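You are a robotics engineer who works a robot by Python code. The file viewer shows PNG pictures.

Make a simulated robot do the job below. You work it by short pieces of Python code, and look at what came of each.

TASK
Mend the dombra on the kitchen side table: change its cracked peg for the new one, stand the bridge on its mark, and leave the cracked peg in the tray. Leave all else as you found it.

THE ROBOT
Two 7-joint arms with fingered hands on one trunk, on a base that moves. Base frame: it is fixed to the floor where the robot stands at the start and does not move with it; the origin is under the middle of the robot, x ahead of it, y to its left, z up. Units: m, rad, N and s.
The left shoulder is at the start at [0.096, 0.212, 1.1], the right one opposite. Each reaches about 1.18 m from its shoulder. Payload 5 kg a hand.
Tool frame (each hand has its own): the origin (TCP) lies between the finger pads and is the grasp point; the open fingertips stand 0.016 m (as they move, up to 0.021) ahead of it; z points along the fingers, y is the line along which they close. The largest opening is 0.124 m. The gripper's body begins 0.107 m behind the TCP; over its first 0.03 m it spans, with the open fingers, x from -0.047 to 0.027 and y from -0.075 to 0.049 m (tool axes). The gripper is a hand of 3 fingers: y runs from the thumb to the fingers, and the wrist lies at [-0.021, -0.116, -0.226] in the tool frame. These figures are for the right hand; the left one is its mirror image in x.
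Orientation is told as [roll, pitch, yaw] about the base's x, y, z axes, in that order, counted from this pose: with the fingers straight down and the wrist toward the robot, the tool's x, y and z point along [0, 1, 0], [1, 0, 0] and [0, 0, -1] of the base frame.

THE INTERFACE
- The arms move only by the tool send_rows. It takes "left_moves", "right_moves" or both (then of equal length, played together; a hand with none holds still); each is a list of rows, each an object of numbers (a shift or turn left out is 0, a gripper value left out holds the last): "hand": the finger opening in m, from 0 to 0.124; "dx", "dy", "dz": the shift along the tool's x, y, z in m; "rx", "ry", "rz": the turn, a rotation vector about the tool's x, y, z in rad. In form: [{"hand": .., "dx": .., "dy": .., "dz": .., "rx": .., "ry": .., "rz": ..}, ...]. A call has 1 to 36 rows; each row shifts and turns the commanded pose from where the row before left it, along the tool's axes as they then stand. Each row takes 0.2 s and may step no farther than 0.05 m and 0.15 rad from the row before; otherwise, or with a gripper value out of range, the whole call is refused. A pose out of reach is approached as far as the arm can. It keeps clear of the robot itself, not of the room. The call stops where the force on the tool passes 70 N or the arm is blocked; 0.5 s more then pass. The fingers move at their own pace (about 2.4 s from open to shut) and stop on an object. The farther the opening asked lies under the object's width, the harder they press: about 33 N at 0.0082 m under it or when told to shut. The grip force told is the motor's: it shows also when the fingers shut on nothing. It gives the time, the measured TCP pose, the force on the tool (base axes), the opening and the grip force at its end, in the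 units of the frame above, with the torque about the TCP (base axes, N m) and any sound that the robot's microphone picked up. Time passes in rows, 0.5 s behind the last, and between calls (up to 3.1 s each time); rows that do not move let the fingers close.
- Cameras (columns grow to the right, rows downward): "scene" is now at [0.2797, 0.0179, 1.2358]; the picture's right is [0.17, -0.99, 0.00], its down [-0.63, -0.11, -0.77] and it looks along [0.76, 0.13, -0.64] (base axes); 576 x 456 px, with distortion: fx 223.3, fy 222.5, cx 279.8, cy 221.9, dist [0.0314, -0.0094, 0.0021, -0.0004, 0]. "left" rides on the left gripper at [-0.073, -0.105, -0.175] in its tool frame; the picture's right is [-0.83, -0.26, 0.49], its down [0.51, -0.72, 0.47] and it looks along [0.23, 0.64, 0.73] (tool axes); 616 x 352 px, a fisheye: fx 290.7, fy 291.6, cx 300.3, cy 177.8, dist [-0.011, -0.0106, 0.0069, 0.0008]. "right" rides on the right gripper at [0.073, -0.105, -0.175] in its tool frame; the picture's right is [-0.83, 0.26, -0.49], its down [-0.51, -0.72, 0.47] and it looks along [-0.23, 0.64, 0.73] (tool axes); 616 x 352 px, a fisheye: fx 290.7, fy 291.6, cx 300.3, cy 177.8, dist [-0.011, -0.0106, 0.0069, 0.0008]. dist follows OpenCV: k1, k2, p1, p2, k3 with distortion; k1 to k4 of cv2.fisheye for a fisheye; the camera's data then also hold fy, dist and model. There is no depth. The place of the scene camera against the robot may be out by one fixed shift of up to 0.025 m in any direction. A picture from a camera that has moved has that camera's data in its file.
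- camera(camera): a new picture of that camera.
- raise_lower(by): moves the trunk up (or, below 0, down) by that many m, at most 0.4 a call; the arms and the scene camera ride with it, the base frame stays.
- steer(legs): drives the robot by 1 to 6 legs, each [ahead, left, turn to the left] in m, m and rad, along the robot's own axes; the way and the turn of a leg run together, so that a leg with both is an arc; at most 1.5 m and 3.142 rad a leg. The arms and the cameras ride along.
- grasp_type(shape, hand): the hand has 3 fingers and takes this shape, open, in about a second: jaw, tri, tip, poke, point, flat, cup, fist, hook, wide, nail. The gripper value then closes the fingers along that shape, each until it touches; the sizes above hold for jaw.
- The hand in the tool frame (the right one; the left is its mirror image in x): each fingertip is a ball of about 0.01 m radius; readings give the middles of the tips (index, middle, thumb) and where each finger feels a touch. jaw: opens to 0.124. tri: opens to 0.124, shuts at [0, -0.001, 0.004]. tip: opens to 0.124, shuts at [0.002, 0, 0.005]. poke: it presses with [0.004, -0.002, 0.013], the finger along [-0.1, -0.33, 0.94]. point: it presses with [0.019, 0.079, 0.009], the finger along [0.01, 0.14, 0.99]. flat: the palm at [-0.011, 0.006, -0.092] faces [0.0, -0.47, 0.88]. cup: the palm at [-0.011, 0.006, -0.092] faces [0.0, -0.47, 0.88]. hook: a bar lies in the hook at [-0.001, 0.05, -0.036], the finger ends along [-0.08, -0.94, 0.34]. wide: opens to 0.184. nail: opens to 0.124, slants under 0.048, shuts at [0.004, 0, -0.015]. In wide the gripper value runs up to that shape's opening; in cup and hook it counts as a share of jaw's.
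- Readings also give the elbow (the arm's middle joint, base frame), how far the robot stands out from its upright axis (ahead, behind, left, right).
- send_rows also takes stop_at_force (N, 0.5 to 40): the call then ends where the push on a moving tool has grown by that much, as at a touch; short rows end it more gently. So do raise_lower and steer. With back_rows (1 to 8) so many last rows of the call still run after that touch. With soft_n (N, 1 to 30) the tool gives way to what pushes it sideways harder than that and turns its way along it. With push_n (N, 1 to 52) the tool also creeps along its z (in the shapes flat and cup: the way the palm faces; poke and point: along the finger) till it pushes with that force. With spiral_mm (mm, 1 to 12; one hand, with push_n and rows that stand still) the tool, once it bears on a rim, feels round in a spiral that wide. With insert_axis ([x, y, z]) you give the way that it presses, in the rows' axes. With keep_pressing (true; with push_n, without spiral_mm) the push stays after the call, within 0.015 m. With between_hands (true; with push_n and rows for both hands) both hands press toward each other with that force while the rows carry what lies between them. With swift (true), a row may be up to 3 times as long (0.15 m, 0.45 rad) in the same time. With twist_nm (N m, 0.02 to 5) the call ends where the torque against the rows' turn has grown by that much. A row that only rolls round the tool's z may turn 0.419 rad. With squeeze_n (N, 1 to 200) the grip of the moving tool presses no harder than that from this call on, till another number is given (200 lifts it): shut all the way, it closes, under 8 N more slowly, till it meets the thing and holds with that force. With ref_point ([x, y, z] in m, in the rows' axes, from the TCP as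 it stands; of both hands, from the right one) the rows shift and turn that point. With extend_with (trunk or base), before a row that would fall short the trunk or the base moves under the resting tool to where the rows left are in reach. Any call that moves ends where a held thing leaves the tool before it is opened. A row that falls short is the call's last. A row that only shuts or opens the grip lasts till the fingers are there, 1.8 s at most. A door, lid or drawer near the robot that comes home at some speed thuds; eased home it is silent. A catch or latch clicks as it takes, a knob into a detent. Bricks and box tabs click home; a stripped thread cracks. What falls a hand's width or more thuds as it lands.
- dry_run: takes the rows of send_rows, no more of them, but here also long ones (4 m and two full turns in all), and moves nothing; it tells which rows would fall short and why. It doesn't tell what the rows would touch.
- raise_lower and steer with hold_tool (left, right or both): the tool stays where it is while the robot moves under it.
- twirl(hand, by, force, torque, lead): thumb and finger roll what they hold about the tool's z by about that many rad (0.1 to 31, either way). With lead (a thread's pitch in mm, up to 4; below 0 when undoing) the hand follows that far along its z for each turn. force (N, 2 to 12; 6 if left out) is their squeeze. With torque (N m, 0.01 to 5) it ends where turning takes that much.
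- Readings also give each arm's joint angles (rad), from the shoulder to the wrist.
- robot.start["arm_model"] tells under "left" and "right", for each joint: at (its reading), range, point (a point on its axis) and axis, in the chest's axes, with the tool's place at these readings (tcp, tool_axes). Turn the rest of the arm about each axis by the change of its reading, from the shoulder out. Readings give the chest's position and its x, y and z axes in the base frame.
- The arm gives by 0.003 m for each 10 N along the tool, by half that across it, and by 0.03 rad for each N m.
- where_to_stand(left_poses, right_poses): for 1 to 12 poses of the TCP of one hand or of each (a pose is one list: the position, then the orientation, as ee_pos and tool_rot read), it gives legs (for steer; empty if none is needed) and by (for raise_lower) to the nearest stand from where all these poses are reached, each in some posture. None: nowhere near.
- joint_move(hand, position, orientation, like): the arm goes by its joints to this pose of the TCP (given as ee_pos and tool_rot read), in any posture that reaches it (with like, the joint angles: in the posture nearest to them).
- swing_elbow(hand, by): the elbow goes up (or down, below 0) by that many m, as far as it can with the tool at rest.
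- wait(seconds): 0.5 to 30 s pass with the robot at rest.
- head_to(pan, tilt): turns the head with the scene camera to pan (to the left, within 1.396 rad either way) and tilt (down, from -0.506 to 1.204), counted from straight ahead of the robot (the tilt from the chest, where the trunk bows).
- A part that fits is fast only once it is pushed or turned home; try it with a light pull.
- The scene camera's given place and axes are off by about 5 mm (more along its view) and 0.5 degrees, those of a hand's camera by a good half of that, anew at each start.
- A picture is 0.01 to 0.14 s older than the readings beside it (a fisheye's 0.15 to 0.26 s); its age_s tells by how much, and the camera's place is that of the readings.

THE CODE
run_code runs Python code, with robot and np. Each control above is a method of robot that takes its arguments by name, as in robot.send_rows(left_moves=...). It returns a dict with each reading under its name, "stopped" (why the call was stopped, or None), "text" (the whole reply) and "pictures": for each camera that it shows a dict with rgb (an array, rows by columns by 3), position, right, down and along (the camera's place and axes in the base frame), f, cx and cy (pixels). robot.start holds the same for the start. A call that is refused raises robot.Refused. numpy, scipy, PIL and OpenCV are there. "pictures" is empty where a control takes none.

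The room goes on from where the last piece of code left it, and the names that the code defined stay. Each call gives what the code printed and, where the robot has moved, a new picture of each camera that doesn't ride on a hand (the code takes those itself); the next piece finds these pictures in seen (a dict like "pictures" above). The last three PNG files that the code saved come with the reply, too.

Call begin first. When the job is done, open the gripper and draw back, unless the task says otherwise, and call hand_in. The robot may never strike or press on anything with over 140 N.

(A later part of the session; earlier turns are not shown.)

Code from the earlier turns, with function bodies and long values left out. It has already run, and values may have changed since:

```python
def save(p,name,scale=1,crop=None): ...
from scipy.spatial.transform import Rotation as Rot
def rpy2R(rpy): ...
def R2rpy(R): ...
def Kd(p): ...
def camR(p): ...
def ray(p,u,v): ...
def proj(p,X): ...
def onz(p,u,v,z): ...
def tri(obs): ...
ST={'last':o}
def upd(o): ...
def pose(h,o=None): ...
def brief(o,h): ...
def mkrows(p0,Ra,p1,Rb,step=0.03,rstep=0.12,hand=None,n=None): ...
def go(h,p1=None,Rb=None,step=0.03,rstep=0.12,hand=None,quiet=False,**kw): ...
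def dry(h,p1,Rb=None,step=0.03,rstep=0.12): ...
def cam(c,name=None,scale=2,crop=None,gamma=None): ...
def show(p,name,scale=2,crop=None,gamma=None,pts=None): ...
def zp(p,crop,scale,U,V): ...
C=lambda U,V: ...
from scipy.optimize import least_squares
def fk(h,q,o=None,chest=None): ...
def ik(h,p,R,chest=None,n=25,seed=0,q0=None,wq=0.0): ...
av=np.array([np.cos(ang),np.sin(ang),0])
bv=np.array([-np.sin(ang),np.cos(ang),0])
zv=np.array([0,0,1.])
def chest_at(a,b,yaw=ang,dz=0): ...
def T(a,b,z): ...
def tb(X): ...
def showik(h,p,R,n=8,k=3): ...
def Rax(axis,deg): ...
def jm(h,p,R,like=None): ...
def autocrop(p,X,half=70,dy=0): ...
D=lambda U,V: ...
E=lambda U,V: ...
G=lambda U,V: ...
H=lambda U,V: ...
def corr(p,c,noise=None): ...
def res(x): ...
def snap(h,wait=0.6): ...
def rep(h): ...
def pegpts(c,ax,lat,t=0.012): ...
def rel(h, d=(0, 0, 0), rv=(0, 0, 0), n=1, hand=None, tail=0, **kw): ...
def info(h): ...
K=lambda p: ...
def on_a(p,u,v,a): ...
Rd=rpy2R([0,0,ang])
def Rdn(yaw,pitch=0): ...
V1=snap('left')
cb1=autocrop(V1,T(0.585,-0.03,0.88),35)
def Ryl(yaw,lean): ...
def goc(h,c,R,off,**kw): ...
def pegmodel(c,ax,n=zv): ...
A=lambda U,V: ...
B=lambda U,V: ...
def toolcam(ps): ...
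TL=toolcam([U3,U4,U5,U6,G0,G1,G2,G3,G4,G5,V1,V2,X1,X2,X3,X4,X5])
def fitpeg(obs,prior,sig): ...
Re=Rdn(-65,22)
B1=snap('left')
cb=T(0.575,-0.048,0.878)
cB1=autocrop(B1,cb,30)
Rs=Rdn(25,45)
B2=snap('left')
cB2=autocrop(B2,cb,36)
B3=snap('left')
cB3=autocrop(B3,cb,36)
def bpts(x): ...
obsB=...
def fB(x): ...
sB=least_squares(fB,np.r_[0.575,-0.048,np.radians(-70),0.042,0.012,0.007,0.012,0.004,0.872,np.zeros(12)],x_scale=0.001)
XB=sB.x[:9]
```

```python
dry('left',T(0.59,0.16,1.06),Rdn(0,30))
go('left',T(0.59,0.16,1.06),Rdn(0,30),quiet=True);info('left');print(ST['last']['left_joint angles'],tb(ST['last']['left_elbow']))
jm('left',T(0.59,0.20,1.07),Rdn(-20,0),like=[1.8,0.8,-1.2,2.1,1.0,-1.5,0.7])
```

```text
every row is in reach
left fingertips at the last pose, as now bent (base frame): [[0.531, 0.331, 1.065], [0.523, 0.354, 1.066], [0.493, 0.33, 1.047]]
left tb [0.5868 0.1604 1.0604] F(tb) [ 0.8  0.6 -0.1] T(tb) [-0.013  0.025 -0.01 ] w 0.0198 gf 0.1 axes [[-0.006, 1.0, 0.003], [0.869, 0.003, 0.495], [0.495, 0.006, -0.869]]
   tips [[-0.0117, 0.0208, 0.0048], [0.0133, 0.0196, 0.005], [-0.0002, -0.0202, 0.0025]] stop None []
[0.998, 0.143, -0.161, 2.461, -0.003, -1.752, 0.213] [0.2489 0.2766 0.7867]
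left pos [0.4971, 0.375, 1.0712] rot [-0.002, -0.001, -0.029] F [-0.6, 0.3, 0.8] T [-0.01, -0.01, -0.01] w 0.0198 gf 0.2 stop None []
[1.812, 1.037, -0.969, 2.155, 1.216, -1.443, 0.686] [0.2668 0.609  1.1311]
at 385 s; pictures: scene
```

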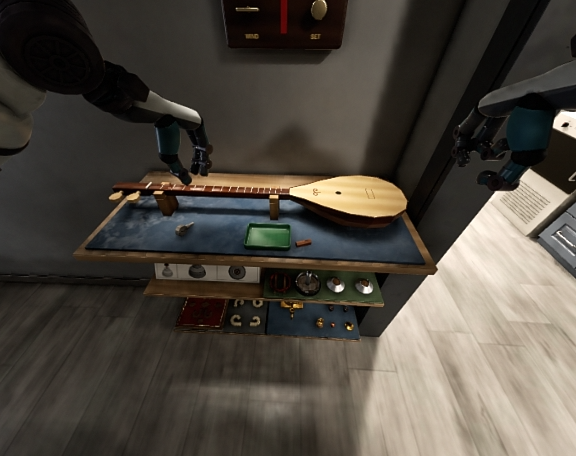

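```python
print('pick');showik('left',T(0.573,-0.047,0.868),Rdn(19),n=6)
print('place');showik('left',T(0.694,-0.225,0.953),Rdn(-90),n=6)
go('right',T(0.42,-0.42,1.15),Rd,quiet=True)
upd(robot.grasp_type(shape='nail',hand='left'));upd(robot.send_rows(left_moves=[{'hand':0.024}]))
dry('left',T(0.73,-0.20,1.0),Rdn(-85))
go('left',T(0.66,-0.05,1.04),Rdn(-55),quiet=True)
go('left',T(0.70,-0.13,0.99),Rdn(-45),step=0.02,quiet=True);info('left');print(ST['last']['left_joint angles'],tb(ST['last']['left_elbow']))
mk=T(0.694,-0.225,0.9565)
M1=snap('left');cM1=autocrop(M1,mk,45);show(M1,'a.png',11,cM1,1.3)
go('left',T(0.75,-0.21,0.99),Rdn(-90),step=0.02,quiet=True);info('left');print(ST['last']['left_joint angles'],tb(ST['last']['left_elbow']))
M2=snap('left');cM2=autocrop(M2,mk,45);show(M2,'b.png',11,cM2,1.3);print(cM1,cM2)
show(M2,'c.png',2)
```

```text
pick
   [ 2.25  0.37 -1.94  2.05 -2.18  1.53 -1.04] elbow [0.46 0.35 1.24] wrist [ 0.46 -0.06  1.09]
place
   [ 2.09  0.19 -1.57  1.28 -1.25  1.    2.56] elbow [0.48 0.27 1.18] wrist [ 0.72 -0.11  1.18]
every row is in reach
left fingertips at the last pose, as now bent (base frame): [[0.759, 0.019, 1.013], [0.766, 0.048, 1.056], [0.744, 0.06, 1.015]]
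left tb [ 0.6999 -0.1314  0.9908] F(tb) [ 0.4  0.1 -0.3] T(tb) [ 0.013  0.006 -0.01 ] w 0.0241 gf 0.1 axes [[0.704, 0.71, -0.004], [0.71, -0.704, -0.004], [-0.006, -0.0, -1.0]]
   tips [[-0.0049, 0.0216, -0.0147], [0.0127, -0.0038, -0.0572], [-0.0029, -0.0217, -0.0163]] stop None []
[1.841, 0.356, -1.162, 1.642, 1.08, -1.302, 0.414] [0.4513 0.3446 1.083 ]
left tb [ 0.7498 -0.2103  0.9893] F(tb) [-0.4  0.  -0.2] T(tb) [-0.009  0.003 -0.05 ] w 0.0241 gf 0.1 axes [[1.0, -0.001, 0.007], [-0.001, -1.0, 0.006], [0.007, -0.006, -1.0]]
   tips [[-0.0049, 0.0216, -0.0147], [0.0127, -0.0038, -0.0572], [-0.0029, -0.0217, -0.0163]] stop None []
[1.885, 0.082, -1.103, 1.072, 1.555, -1.332, -0.682] [0.476  0.2176 1.1114]
(318, 105, 408, 195) (326, 150, 416, 240)
at 398 s; pictures: scene, a.png, b.png, c.png
```

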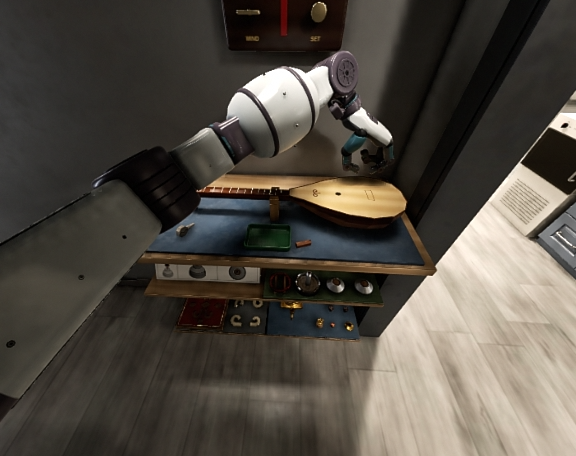

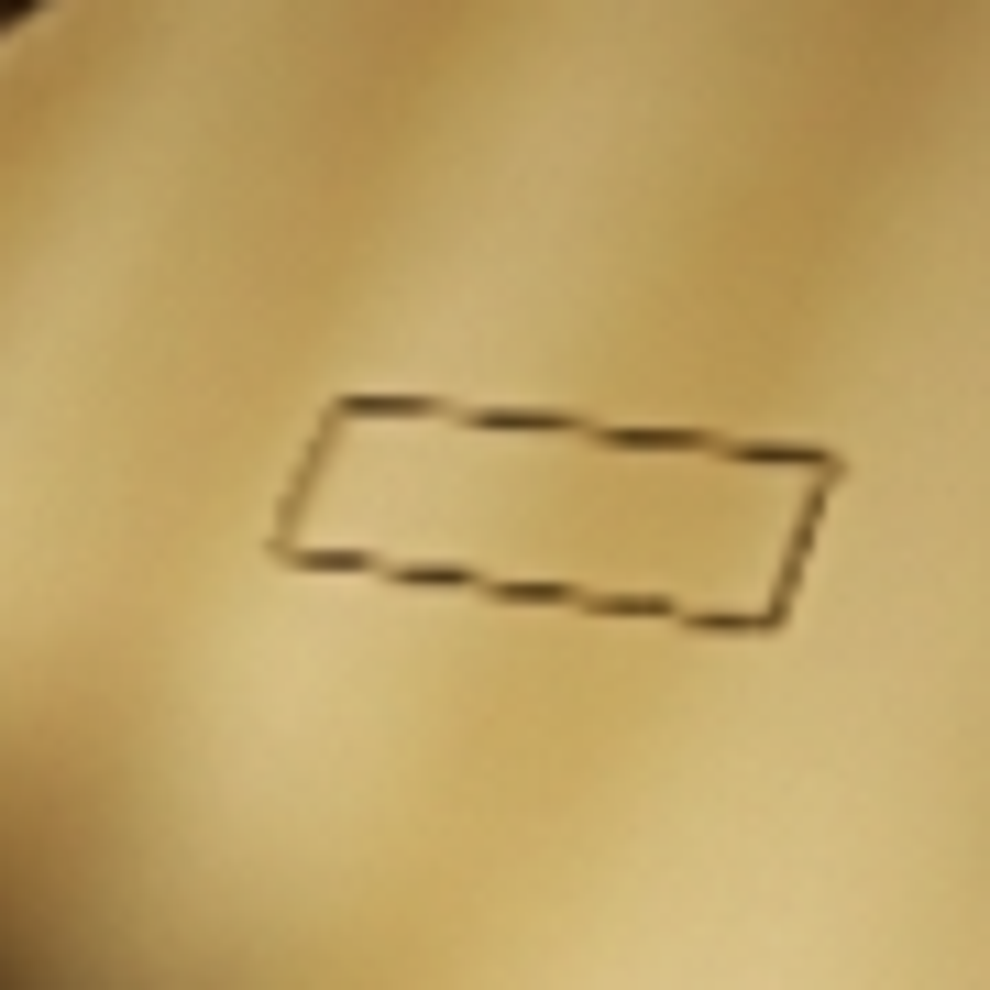

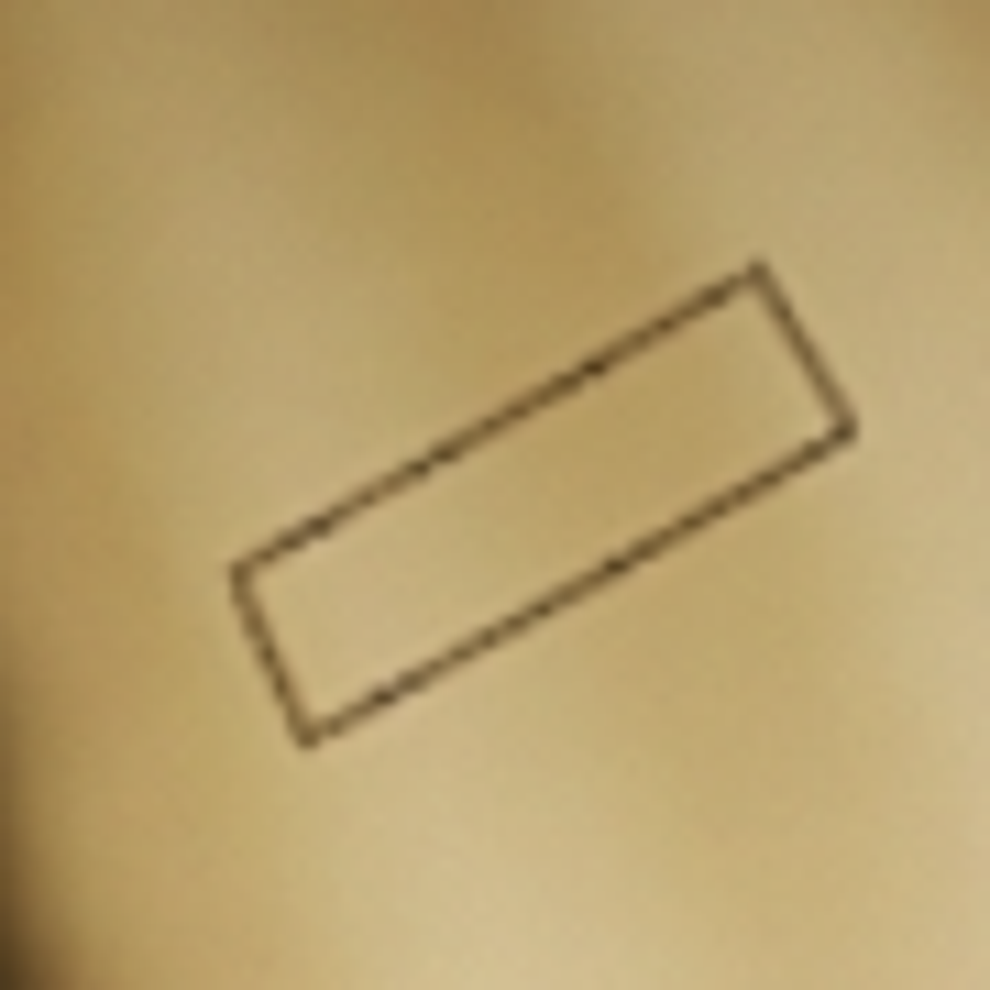

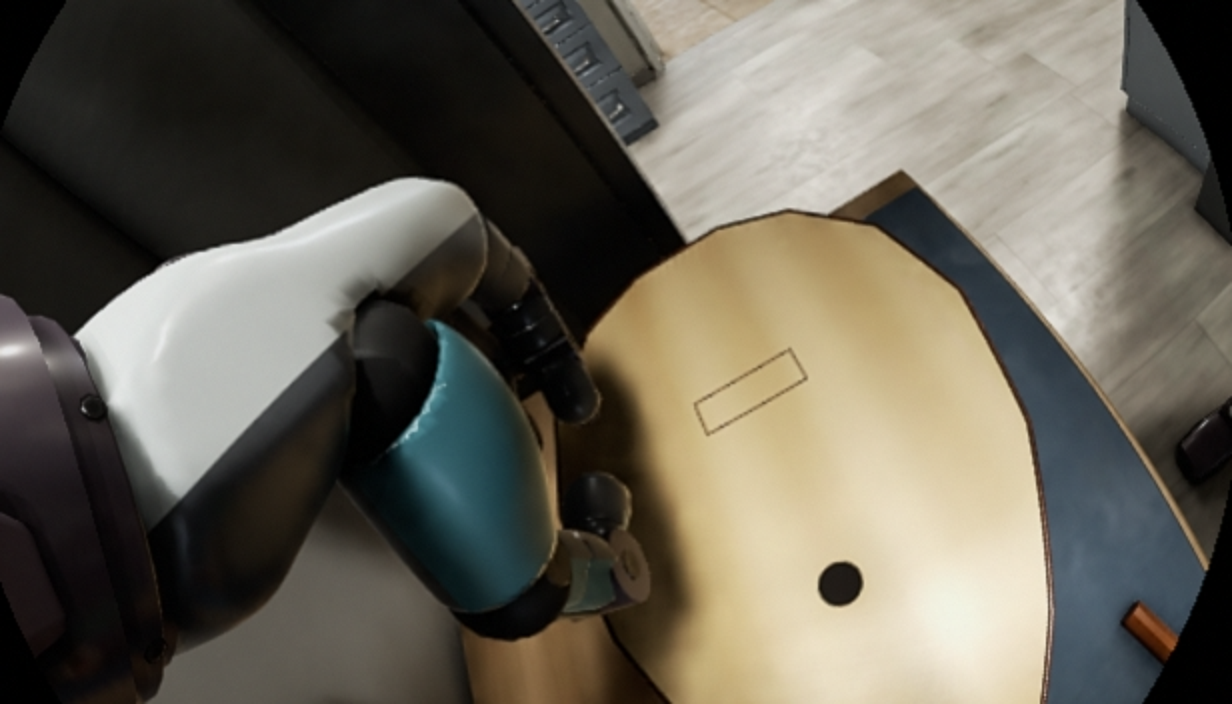

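```python
A=lambda U,V:zp(M1,cM1,11,U,V);B=lambda U,V:zp(M2,cM2,11,U,V)
MK={}
for k,v in dict(farR=[A(335,400),B(235,573)],nearR=[A(836,460),B(760,266)],nearL=[A(776,627),B(853,430)],farL=[A(275,550),B(306,744)]).items():
    X,e=tri(v);MK[k]=X;print(k,tb(X),e,tb(onz(*v[0],0.957)),tb(onz(*v[1],0.957)))
mk=np.mean(list(MK.values()),0);print(tb(mk))
loff=np.array([-0.004,0,-0.0155])
Rb_=Rdn(19)@Rot.from_rotvec([np.radians(0),0,0]).as_matrix()
go('left',T(0.62,-0.06,1.02),Rdn(-20),quiet=True)
dry('left',T(0.573,-0.047,0.93)-Rb_@loff,Rb_)
goc('left',T(0.565,-0.045,0.97),Rb_,loff,quiet=True);info('left');print(ST['last']['left_joint angles'],tb(ST['last']['left_elbow']))
dry('left',T(0.573,-0.047,0.88)-Rb_@loff,Rb_)
```

```text
farR [ 0.715  -0.2343  0.9544] [0.0004, 0.0004] [ 0.7134 -0.2332  0.957 ] [ 0.7144 -0.2321  0.957 ]
nearR [ 0.6683 -0.2346  0.9532] [0.0005, 0.0005] [ 0.6667 -0.2328  0.957 ] [ 0.6685 -0.2316  0.957 ]
nearL [ 0.6687 -0.2186  0.953 ] [0.0007, 0.0007] [ 0.6671 -0.2172  0.957 ] [ 0.6689 -0.2155  0.957 ]
farL [ 0.7157 -0.2192  0.9529] [0.0007, 0.0007] [ 0.7132 -0.2179  0.957 ] [ 0.7149 -0.2161  0.957 ]
[ 0.6919 -0.2267  0.9534]
every row is in reach
left fingertips at the last pose, as now bent (base frame): [[0.577, 0.149, 0.929], [0.546, 0.148, 0.972], [0.541, 0.124, 0.932]]
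left tb [ 0.5648 -0.0395  0.9564] F(tb) [ 0.  -0.2  0.8] T(tb) [ 0.013  0.006 -0.05 ] w 0.0241 gf 0.1 axes [[-0.32, 0.947, 0.002], [0.947, 0.32, -0.005], [-0.005, 0.0, -1.0]]
   tips [[-0.0049, 0.0216, -0.0147], [0.0127, -0.0038, -0.0572], [-0.0029, -0.0217, -0.0163]] stop None []
[1.911, 0.436, -1.395, 2.096, 0.833, -1.941, 1.789] [0.4424 0.3804 1.1128]
every row is in reach
left fingertips at the last pose, as now bent (base frame): [[0.577, 0.147, 0.877], [0.545, 0.146, 0.919], [0.54, 0.122, 0.879]]
at 402 s; pictures: scene
```

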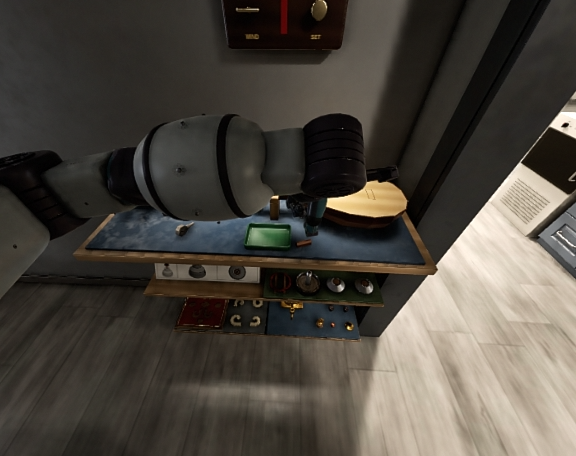

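```python
Rb_=Rdn(19);axl=np.cross(Rb_[:,1],zv);Rb_=Rax(axl,2.5)@Rb_;print(tb(Rb_[:,1]))
bc=T(0.573,-0.0468,0.8825)
goc('left',bc+0.03*zv,Rb_,loff,step=0.01,stop_at_force=2.5,quiet=True);info('left')
goc('left',bc+0.008*zv,Rb_,loff,step=0.005,stop_at_force=2,quiet=True)
goc('left',bc+0.007*zv,Rb_,loff,step=0.005,stop_at_force=2,quiet=True)
N1=snap('left');info('left');cN=(265,185,355,285)
p,R=pose('left');print([tb(p+R@t) for t in N1['tips']])
show(N1,'a.png',10,cN,0.55,pts=list(bpts(XB).values())+[p+R@t for t in N1['tips']])
```

```text
[0.9446 0.3253 0.0436]
left tb [ 0.5717 -0.0423  0.8958] F(tb) [-0.4  0.3  0.2] T(tb) [-0.022  0.028  0.02 ] w 0.0241 gf 0.2 axes [[-0.328, 0.945, 0.003], [0.944, 0.327, 0.045], [0.042, 0.018, -0.999]]
   tips [[-0.0049, 0.0216, -0.0147], [0.0127, -0.0038, -0.0572], [-0.0029, -0.0217, -0.0163]] stop None []
left tb [ 0.5718 -0.0433  0.8746] F(tb) [-0.   0.2  0. ] T(tb) [-0.038 -0.019 -0.02 ] w 0.0241 gf 0.1 axes [[-0.321, 0.947, -0.007], [0.946, 0.321, 0.04], [0.04, 0.006, -0.999]]
   tips [[-0.0049, 0.0216, -0.0147], [0.0127, -0.0038, -0.0572], [-0.0029, -0.0217, -0.0163]] stop None ['left_mean force: [0.45, -0.19, 0.2]', 'right_mean force: [0.27, 0.09, 0.23]']
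[array([ 0.5932, -0.0411,  0.8902]), array([ 0.5618, -0.0329,  0.9315]), array([ 0.5516, -0.0531,  0.89  ])]
at 408 s; pictures: scene, a.png
```

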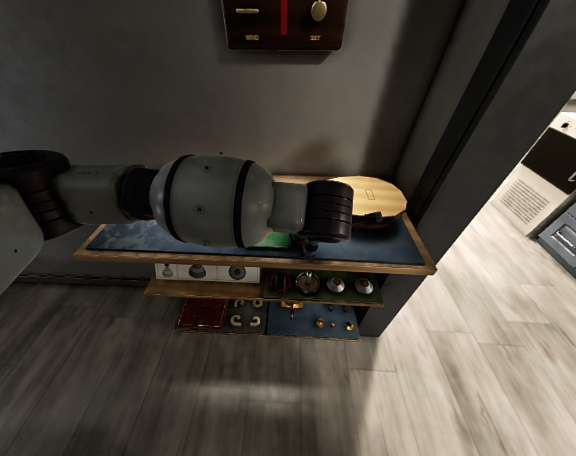

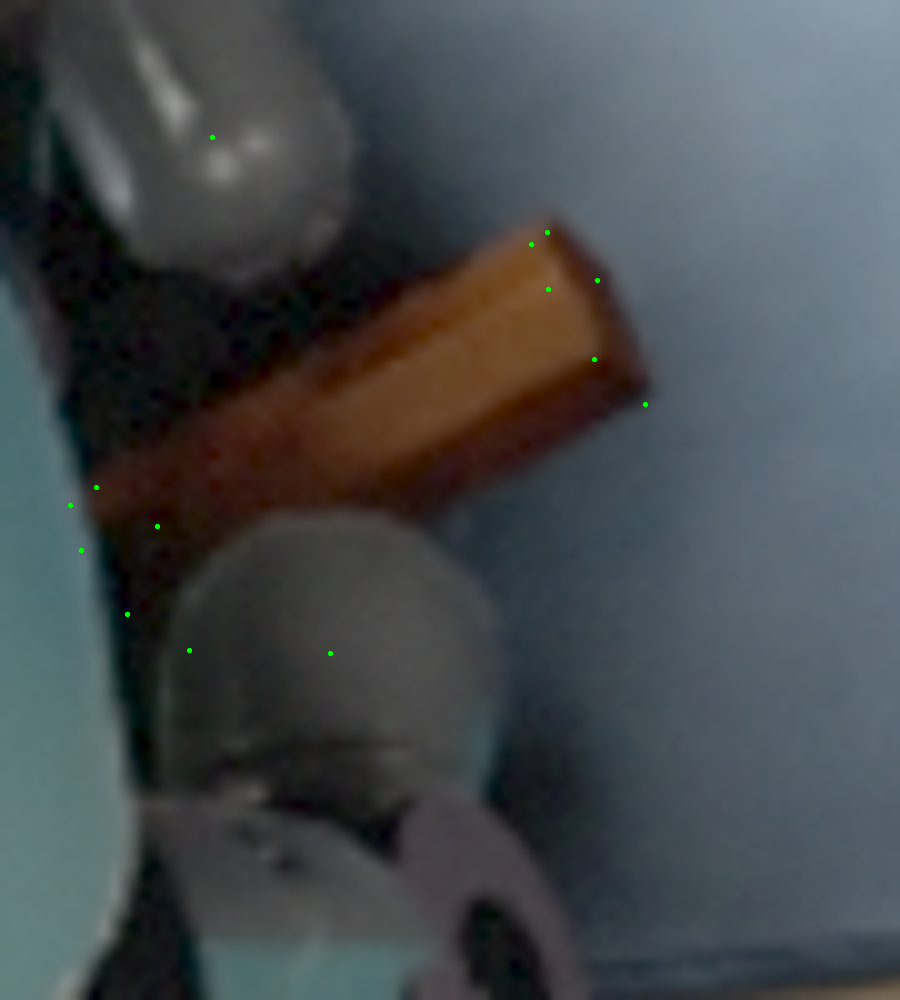

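```python
rel('left',(0.0016,0.0005,0),n=1,tail=1)
rel('left',(0,0,-0.011),n=14,stop_at_force=2.5);info('left')
rel('left',(0,0,-0.0008),n=1,tail=3);info('left')
upd(robot.send_rows(left_moves=[{'hand':0.0},{},{},{},{},{}],squeeze_n=5));info('left')
N2=snap('left');p,R=pose('left');print([tb(p+R@t) for t in N2['tips']])
show(N2,'a.png',10,cN,0.55,pts=list(bpts(XB).values())+[p+R@t for t in N2['tips']])
rel('left',(0,0,0.012),n=4);
N3=snap('left');info('left')
show(N3,'b.png',10,cN,0.55)
```

```text
left tb [ 0.5749 -0.0437  0.8666] F(tb) [-0.3 -0.5  0.4] T(tb) [-0.019  0.07   0.01 ] w 0.0243 gf 0.0 axes [[-0.32, 0.948, -0.008], [0.947, 0.32, 0.037], [0.038, 0.004, -0.999]]
   tips [[-0.0049, 0.0216, -0.0147], [0.0127, -0.0038, -0.0572], [-0.0028, -0.0231, -0.0167]] stop stopped in row 13 (left hand): the force on the tool changed by as much as was asked; the commanded pose now lies on the row's line, as far along as the tool got ['left_touch: [-, -, [-0.0025, -0.0236, -0.0061]]', "stopped in row 13 (left hand): the force on the tool changed by as much as was asked; the commanded pose now lies on the row's line, as far along as the tool got"]
left tb [ 0.5748 -0.0436  0.8666] F(tb) [-0.5  1.4  3.3] T(tb) [-0.063  0.095 -0.02 ] w 0.0244 gf 0.0 axes [[-0.32, 0.948, -0.008], [0.947, 0.32, 0.037], [0.038, 0.004, -0.999]]
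   tips [[-0.0049, 0.0216, -0.0147], [0.0127, -0.0038, -0.0572], [-0.0031, -0.0231, -0.0158]] stop None ['left_mean force: [0.46, 0.4, 2.31]', 'left_touch: [-, -, [-0.0034, -0.0238, -0.0058]]', 'right_mean force: [-0.1, 0.02, 0.01]']
left tb [ 0.5749 -0.0439  0.8662] F(tb) [ 0.1 -0.4  2.2] T(tb) [-0.019  0.006  0.01 ] w 0.0069 gf 4.9 axes [[-0.318, 0.948, -0.008], [0.947, 0.318, 0.041], [0.041, 0.005, -0.999]]
   tips [[-0.0055, 0.0114, -0.0148], [0.0128, -0.0052, -0.0673], [-0.003, -0.0164, -0.0173]] stop None ['left_mean force: [-0.23, -0.18, 2.25]', 'left_touch: [[-0.0059, 0.0043, -0.0116], -, [-0.0034, -0.0087, -0.0138]]', 'right_mean force: [0.01, -0.22, -0.05]']
[array([ 0.5868, -0.0456,  0.8815]), array([ 0.564 , -0.0328,  0.9343]), array([ 0.5596, -0.0521,  0.8828])]
left tb [ 0.5746 -0.043   0.878 ] F(tb) [-0.1 -0.3  0.8] T(tb) [0.019 0.025 0.05 ] w 0.0067 gf 5.0 axes [[-0.321, 0.947, -0.01], [0.946, 0.322, 0.04], [0.041, 0.003, -0.999]]
   tips [[-0.0062, 0.0113, -0.0138], [0.0135, -0.004, -0.0684], [-0.003, -0.0164, -0.0173]] stop None ['left_mean force: [-0.01, -0.16, 0.03]', 'left_touch: [[-0.0052, 0.004, -0.014], -, [-0.0029, -0.0075, -0.0141]]', 'right_mean force: [0.09, 0.15, -0.06]']
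at 416 s; pictures: scene, a.png, b.png
```

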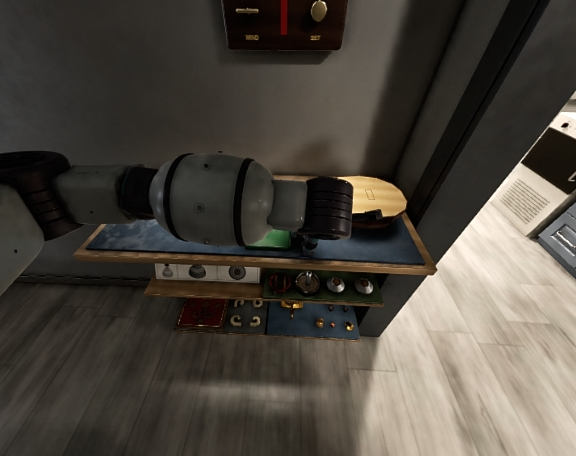

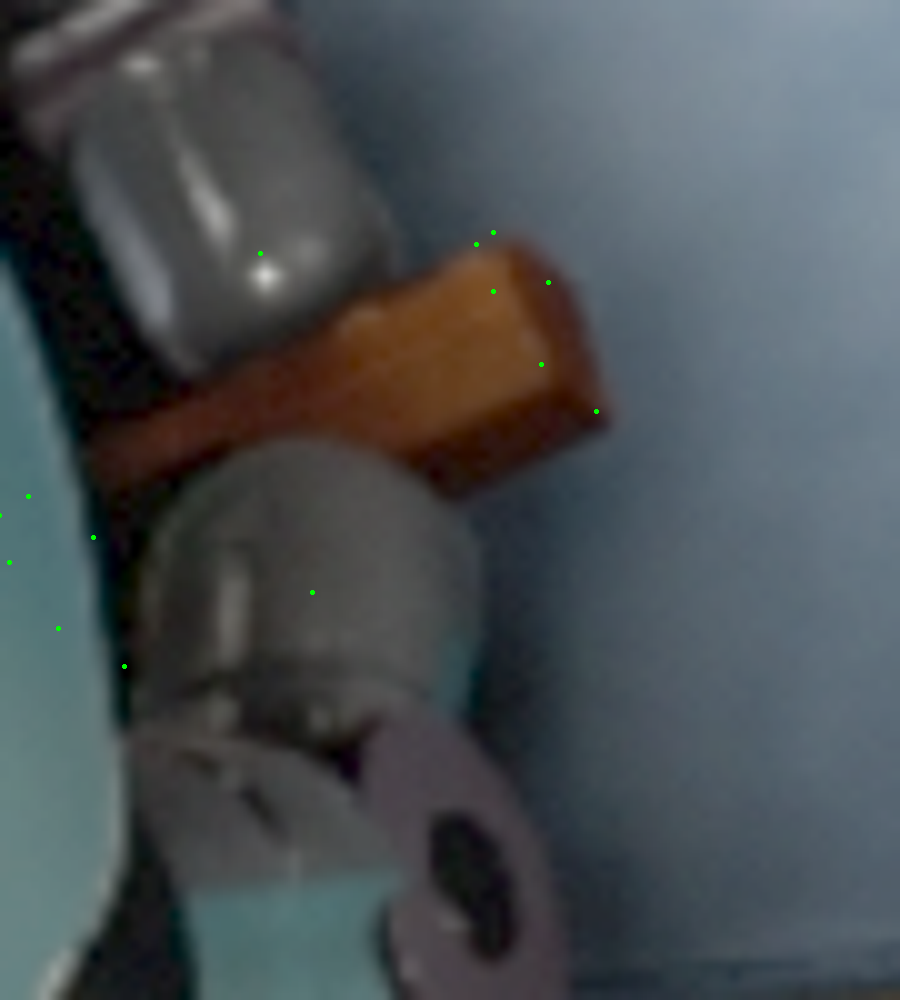

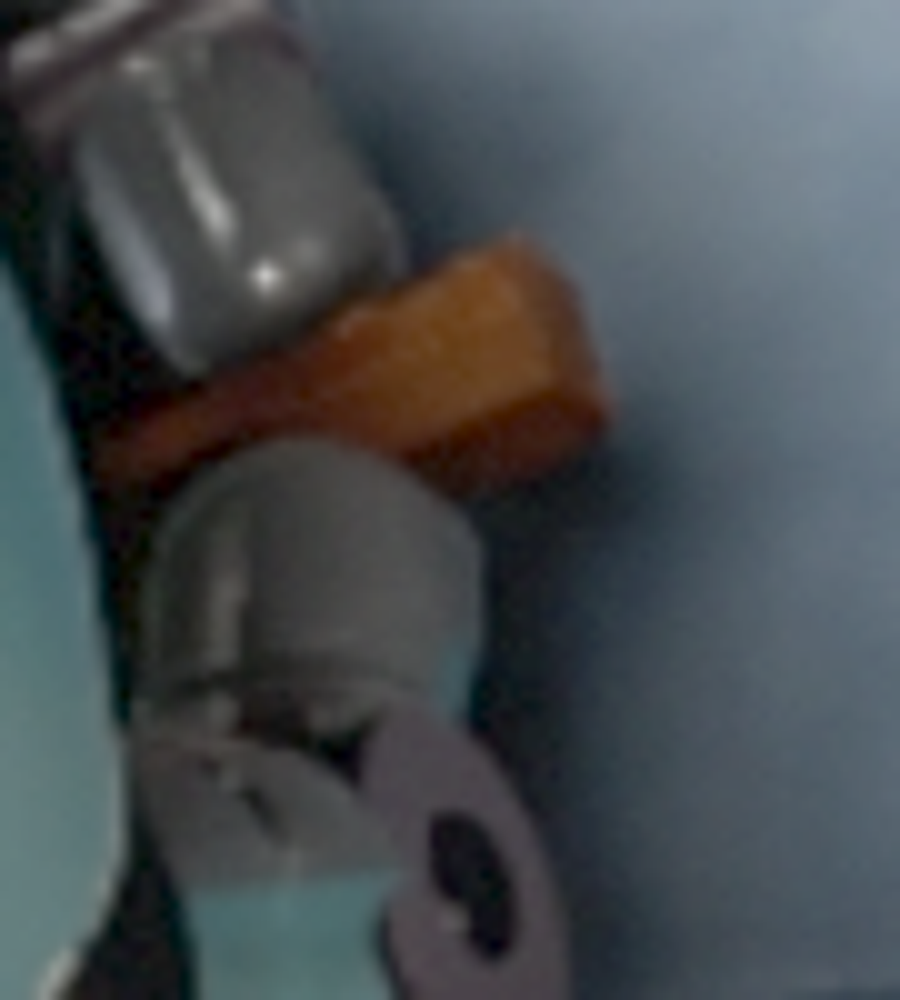

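```python
pN,RN=N2['tool']
def tproj(X,p,R): return proj(TL,(np.atleast_2d(X)-p)@R)
ob=dict(nbr=(612,428),nsr=(560,385),ntr=(512,295),fsr=(520,240))
lines=[(('nsl','nsr'),(410,455)),(('nbl','nbr'),(450,502)),(('ftl','ftr'),(110,430)),(('ftl','ftr'),(400,288))]
def f(x):
    y=XB.copy();y[:3]=x[:3];y[8]=x[3];d=bpts(y);r=[]
    for k,(U,V) in ob.items(): r+=list(tproj(d[k],pN,RN)[0]-zp(0,cN,10,U,V)[1:])
    for (k1,k2),(U,V) in lines:
        a_,b_=tproj([d[k1],d[k2]],pN,RN);t=(b_-a_)/np.linalg.norm(b_-a_);q=np.array(zp(0,cN,10,U,V)[1:])-a_;r.append(t[0]*q[1]-t[1]*q[0])
    return np.r_[r,(x[3]-0.872)/0.0007]
s=least_squares(f,[0.573,-0.048,np.radians(-74),0.872],x_scale=0.001);print(s.x,np.degrees(s.x[2]),s.fun.round(1))
XB2=XB.copy();XB2[:3]=s.x[:3];XB2[8]=s.x[3]
boff=RN.T@(T(*s.x[[0,1,3]])-pN);BT={k:RN.T@(v-pN) for k,v in bpts(XB2).items()};print(boff)
Rpl=Rax(zv,-180-np.degrees(s.x[2]))@RN;print(tb(Rpl[:,1]))
rel('left',(-0.005,0,0.11),n=12);info('left')
Rmid=Rax(zv,-50)@RN
goc('left',T(0.63,-0.13,0.99),Rmid,boff,step=0.015,rstep=0.07,quiet=True)
goc('left',T(0.692,-0.2255,0.975),Rpl,boff,step=0.015,rstep=0.07,quiet=True);
N4=snap('left');info('left')
p,R=pose('left');print(tb(p+R@boff))
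show(N4,'a.png',10,(265,185,365,295),0.8,pts=list(MK.values())+[p+R@v for v in BT.values()])
```

```text
[ 0.5738 -0.0485 -1.3371  0.8721] -76.61195045443574 [-0.1 -0.2 -0.3 -0.6  0.1  0.9  0.3 -0.1  1.   0.6 -0.4 -1.2  0.2]
[-0.0041 -0.0022 -0.006 ]
[ 0.0897 -0.9951  0.041 ]
left tb [ 0.5699 -0.0448  0.9882] F(tb) [ 0.6 -0.3  0.5] T(tb) [ 0.022  0.066 -0.04 ] w 0.0067 gf 4.5 axes [[-0.321, 0.947, -0.008], [0.946, 0.322, 0.038], [0.039, 0.005, -0.999]]
   tips [[-0.0062, 0.0113, -0.0138], [0.0135, -0.004, -0.0684], [-0.003, -0.0164, -0.0173]] stop None ['left_touch: [[-0.0051, 0.0043, -0.0143], -, [-0.0033, -0.0078, -0.0141]]']
left tb [ 0.6949 -0.2285  0.9677] F(tb) [ 0.7 -0.7  0.6] T(tb) [-0.003 -0.009  0.01 ] w 0.0067 gf 4.7 axes [[0.996, 0.084, -0.005], [0.084, -0.995, 0.044], [-0.001, -0.044, -0.999]]
   tips [[-0.0062, 0.0113, -0.0138], [0.0135, -0.004, -0.0684], [-0.003, -0.0164, -0.0173]] stop None ['left_mean force: [-0.25, 0.19, 0.11]', 'left_touch: [[-0.0047, 0.004, -0.0148], -, [-0.0032, -0.0083, -0.0142]]', 'right_mean force: [0.24, -0.17, 0.62]']
[ 0.6907 -0.2263  0.9736]
at 427 s; pictures: scene, a.png
```

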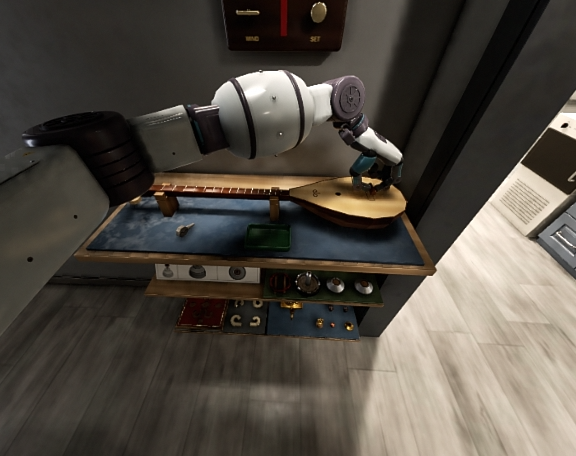

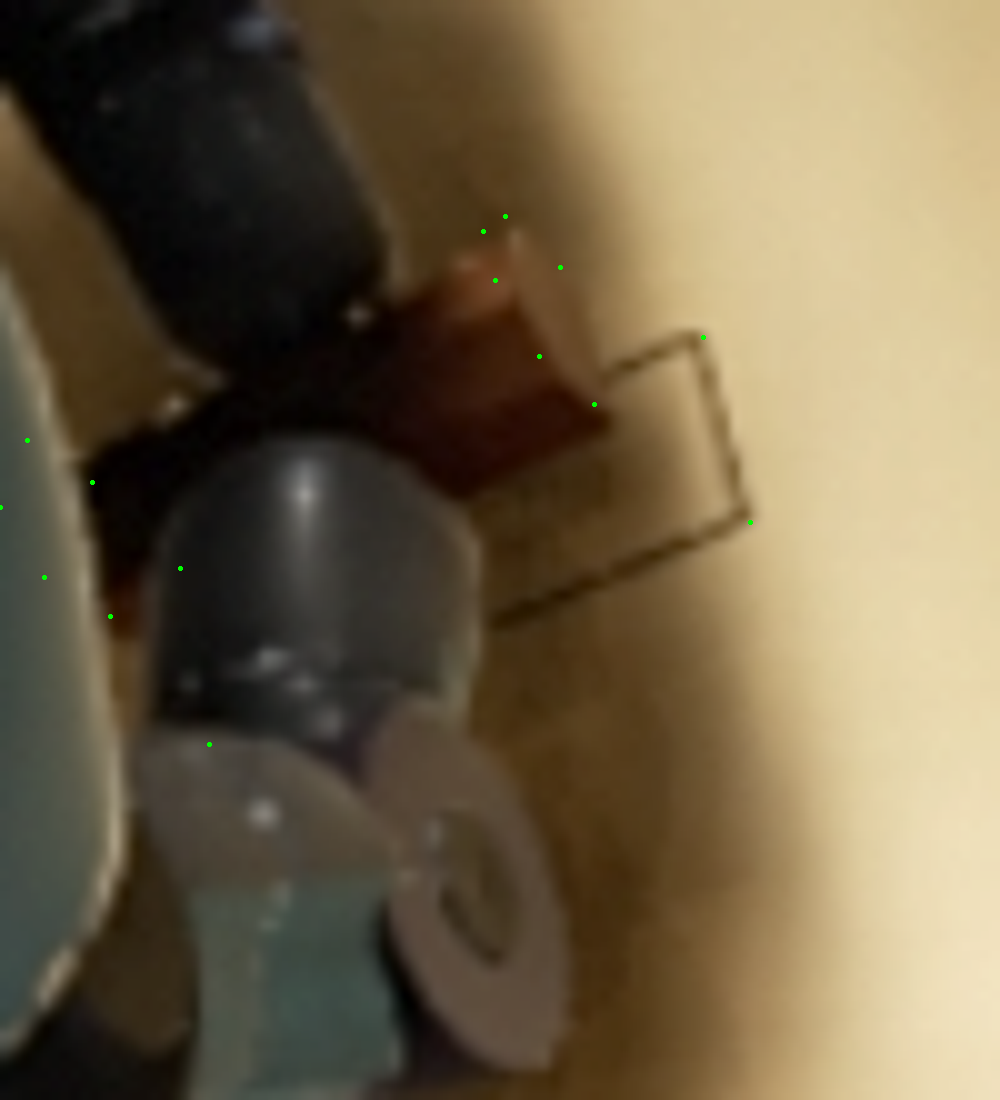

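```python
rel('left',(0.0005,0.0005,-0.012),n=4,stop_at_force=2)
rel('left',(0,0,-0.012),n=16,stop_at_force=1.5);info('left')
N5=snap('left');info('left')
p,R=pose('left');print(tb(p+R@boff))
show(N5,'a.png',10,(265,185,365,295),0.6)
```

```text
left tb [ 0.6961 -0.2279  0.9523] F(tb) [-1.  -0.1 -0.6] T(tb) [-0.006 -0.019  0.03 ] w 0.0067 gf 5.1 axes [[0.996, 0.084, -0.005], [0.084, -0.995, 0.044], [-0.001, -0.044, -0.999]]
   tips [[-0.0062, 0.0113, -0.0138], [0.0135, -0.004, -0.0684], [-0.003, -0.0164, -0.0173]] stop stopped in row 7 (left hand): the force on the tool changed by as much as was asked; the commanded pose now lies on the row's line, as far along as the tool got ['left_touch: [[-0.0043, 0.0038, -0.0128], -, [-0.003, -0.008, -0.0135]]', "stopped in row 7 (left hand): the force on the tool changed by as much as was asked; the commanded pose now lies on the row's line, as far along as the tool got"]
left tb [ 0.6961 -0.2279  0.9522] F(tb) [-0.8  0.5  0. ] T(tb) [0.003 0.009 0.01 ] w 0.0067 gf 4.4 axes [[0.996, 0.084, -0.005], [0.084, -0.995, 0.044], [-0.001, -0.044, -0.999]]
   tips [[-0.0062, 0.0113, -0.0138], [0.0135, -0.004, -0.0684], [-0.003, -0.0164, -0.0173]] stop None ['left_mean force: [0.3, -0.02, 0.25]', 'left_touch: [[-0.0056, 0.0046, -0.0129], -, [-0.0033, -0.0079, -0.0128]]', 'right_mean force: [0.15, -0.13, -0.19]']
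[ 0.6919 -0.2258  0.9581]
at 430 s; pictures: scene, a.png
```

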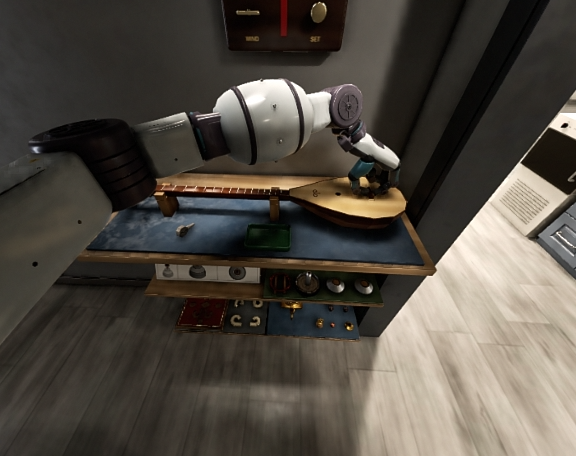

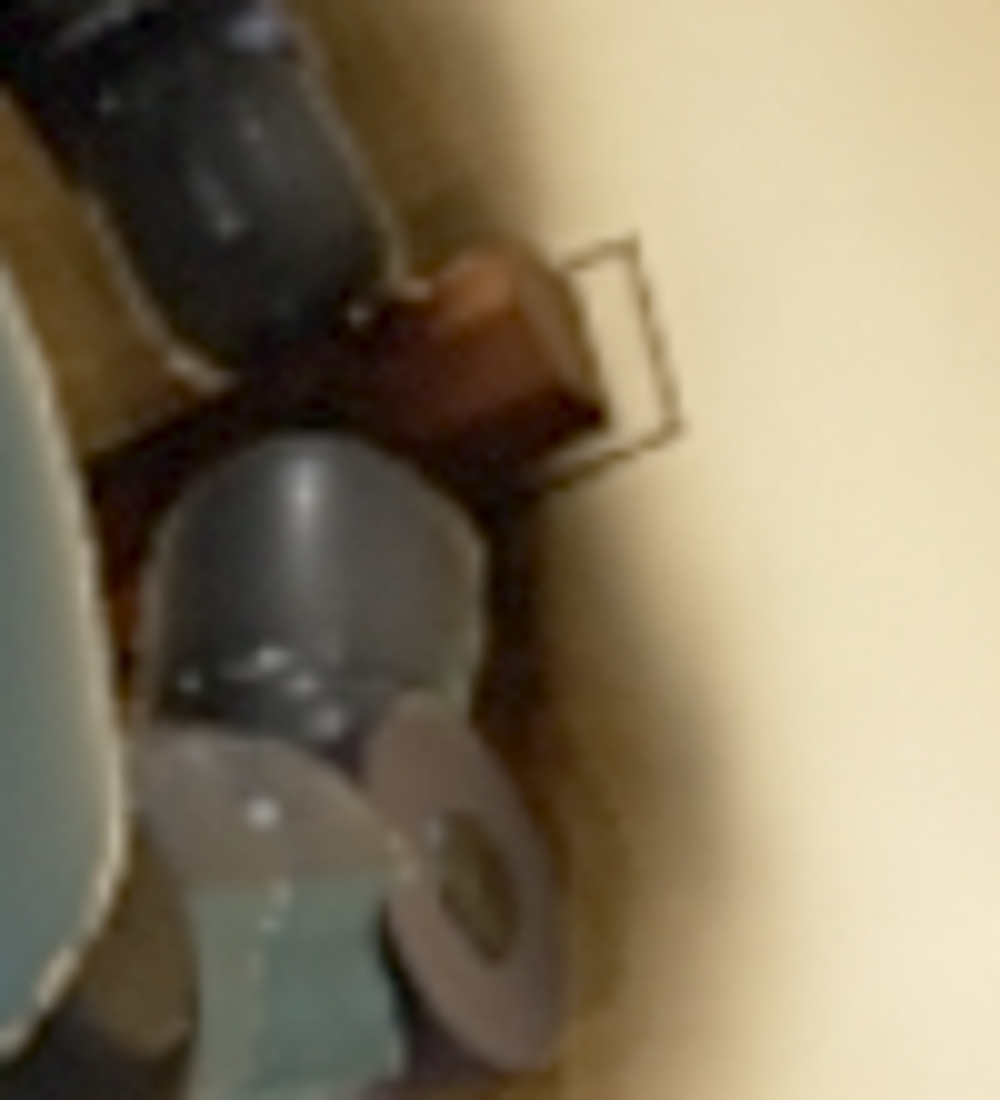

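```python
rel('left',(0,0,0.001),n=1,tail=1)
rel('left',(-0.001,0,0),n=1,tail=1)
for i in range(6):
    o=rel('left',(0,0,-0.0007),n=1,tail=4);Fz=o['left_mean force'][2];p,R=pose('left');print(tb(p+R@boff),tb(o['left_mean force']).round(1),o.get('left_touch'))
    if Fz>1.0: break
N6=snap('left');show(N6,'a.png',10,(265,185,365,295),0.6)
```

```text
[ 0.6916 -0.2246  0.9592] [-0.2 -0.  -0.3] [[-0.0061, 0.0045, -0.0141], None, [-0.0028, -0.0083, -0.0145]]
[ 0.6908 -0.2257  0.9585] [0.  0.3 0.2] [[-0.0048, 0.0044, -0.013], None, [-0.0032, -0.0073, -0.0138]]
[ 0.6908 -0.2257  0.9585] [-0.   0.2  0.3] [[-0.0051, 0.0038, -0.0127], None, [-0.0031, -0.0083, -0.0136]]
[ 0.6908 -0.2257  0.9583] [-0.  -0.2  2. ] [[-0.0058, 0.0044, -0.0123], None, [-0.0031, -0.0094, -0.0142]]
at 436 s; pictures: scene, a.png
```

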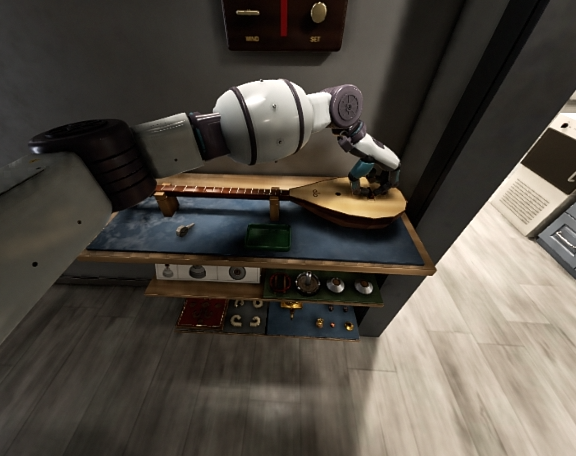

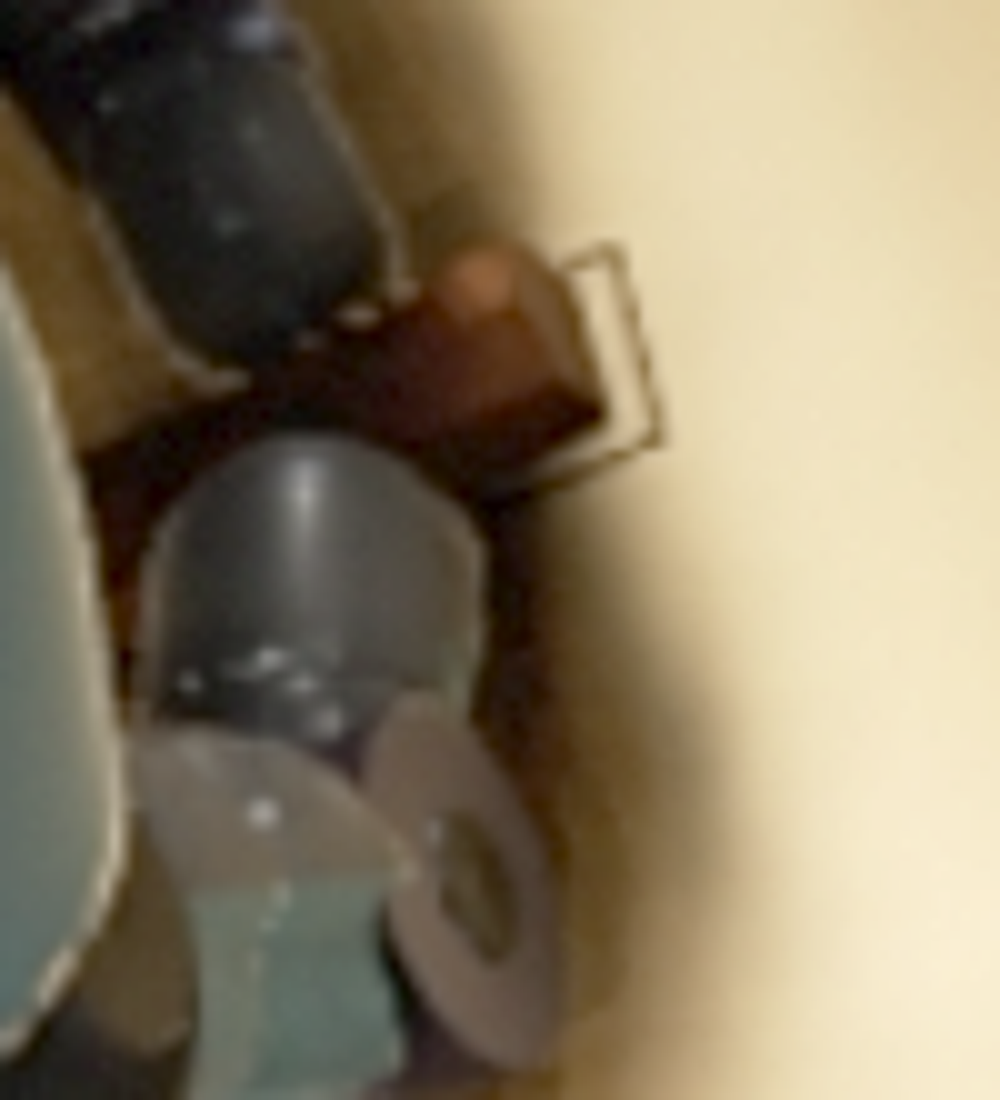

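```python
rel('left',(0,0,0.0005),n=1,tail=1)
upd(robot.send_rows(left_moves=[{'hand':0.014},{},{'hand':0.02},{},{'hand':0.03},{}]));info('left')
rel('left',(0,0,0.04),n=8);info('left')
go('left',T(0.755,-0.23,0.995),Rdn(-90),step=0.015,quiet=True)
N7=snap('left');cN7=autocrop(N7,T(0.692,-0.2255,0.957),40);show(N7,'a.png',12,cN7,1.0)
go('left',T(0.72,-0.13,1.0),Rdn(-20,-10),step=0.015,quiet=True);info('left')
N8=snap('left');cN8=autocrop(N8,T(0.692,-0.2255,0.957),40);show(N8,'b.png',12,cN8,1.0)
```

```text
left tb [ 0.695  -0.2274  0.9526] F(tb) [0.1 0.5 3.3] T(tb) [0.092 0.022 0.   ] w 0.0356 gf 0.0 axes [[0.996, 0.084, -0.005], [0.084, -0.996, 0.043], [-0.001, -0.043, -0.999]]
   tips [[-0.004, 0.0251, -0.015], [0.0131, -0.0043, -0.0576], [-0.0034, -0.0301, -0.0173]] stop None ['left_mean force: [0.33, -0.43, 2.34]', 'left_touch: [-, -, [-0.0038, -0.0309, -0.006]]', 'right_mean force: [-0.02, -0.01, 0.11]']
left tb [ 0.695  -0.2267  0.9917] F(tb) [ 1.  -0.  -0.2] T(tb) [-0.029  0.041 -0.04 ] w 0.0321 gf 0.0 axes [[0.996, 0.084, -0.005], [0.084, -0.996, 0.043], [-0.001, -0.043, -0.999]]
   tips [[-0.004, 0.0251, -0.015], [0.0131, -0.0043, -0.0576], [-0.003, -0.0267, -0.0158]] stop None []
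left tb [ 0.7183 -0.1276  1.0009] F(tb) [-0.3 -0.1 -0.3] T(tb) [-0.022 -0.035  0.   ] w 0.0321 gf 0.1 axes [[0.338, 0.941, 0.001], [0.926, -0.332, -0.179], [-0.168, 0.061, -0.984]]
   tips [[-0.004, 0.0251, -0.015], [0.0131, -0.0043, -0.0576], [-0.003, -0.0267, -0.0158]] stop None []
at 447 s; pictures: scene, a.png, b.png
```

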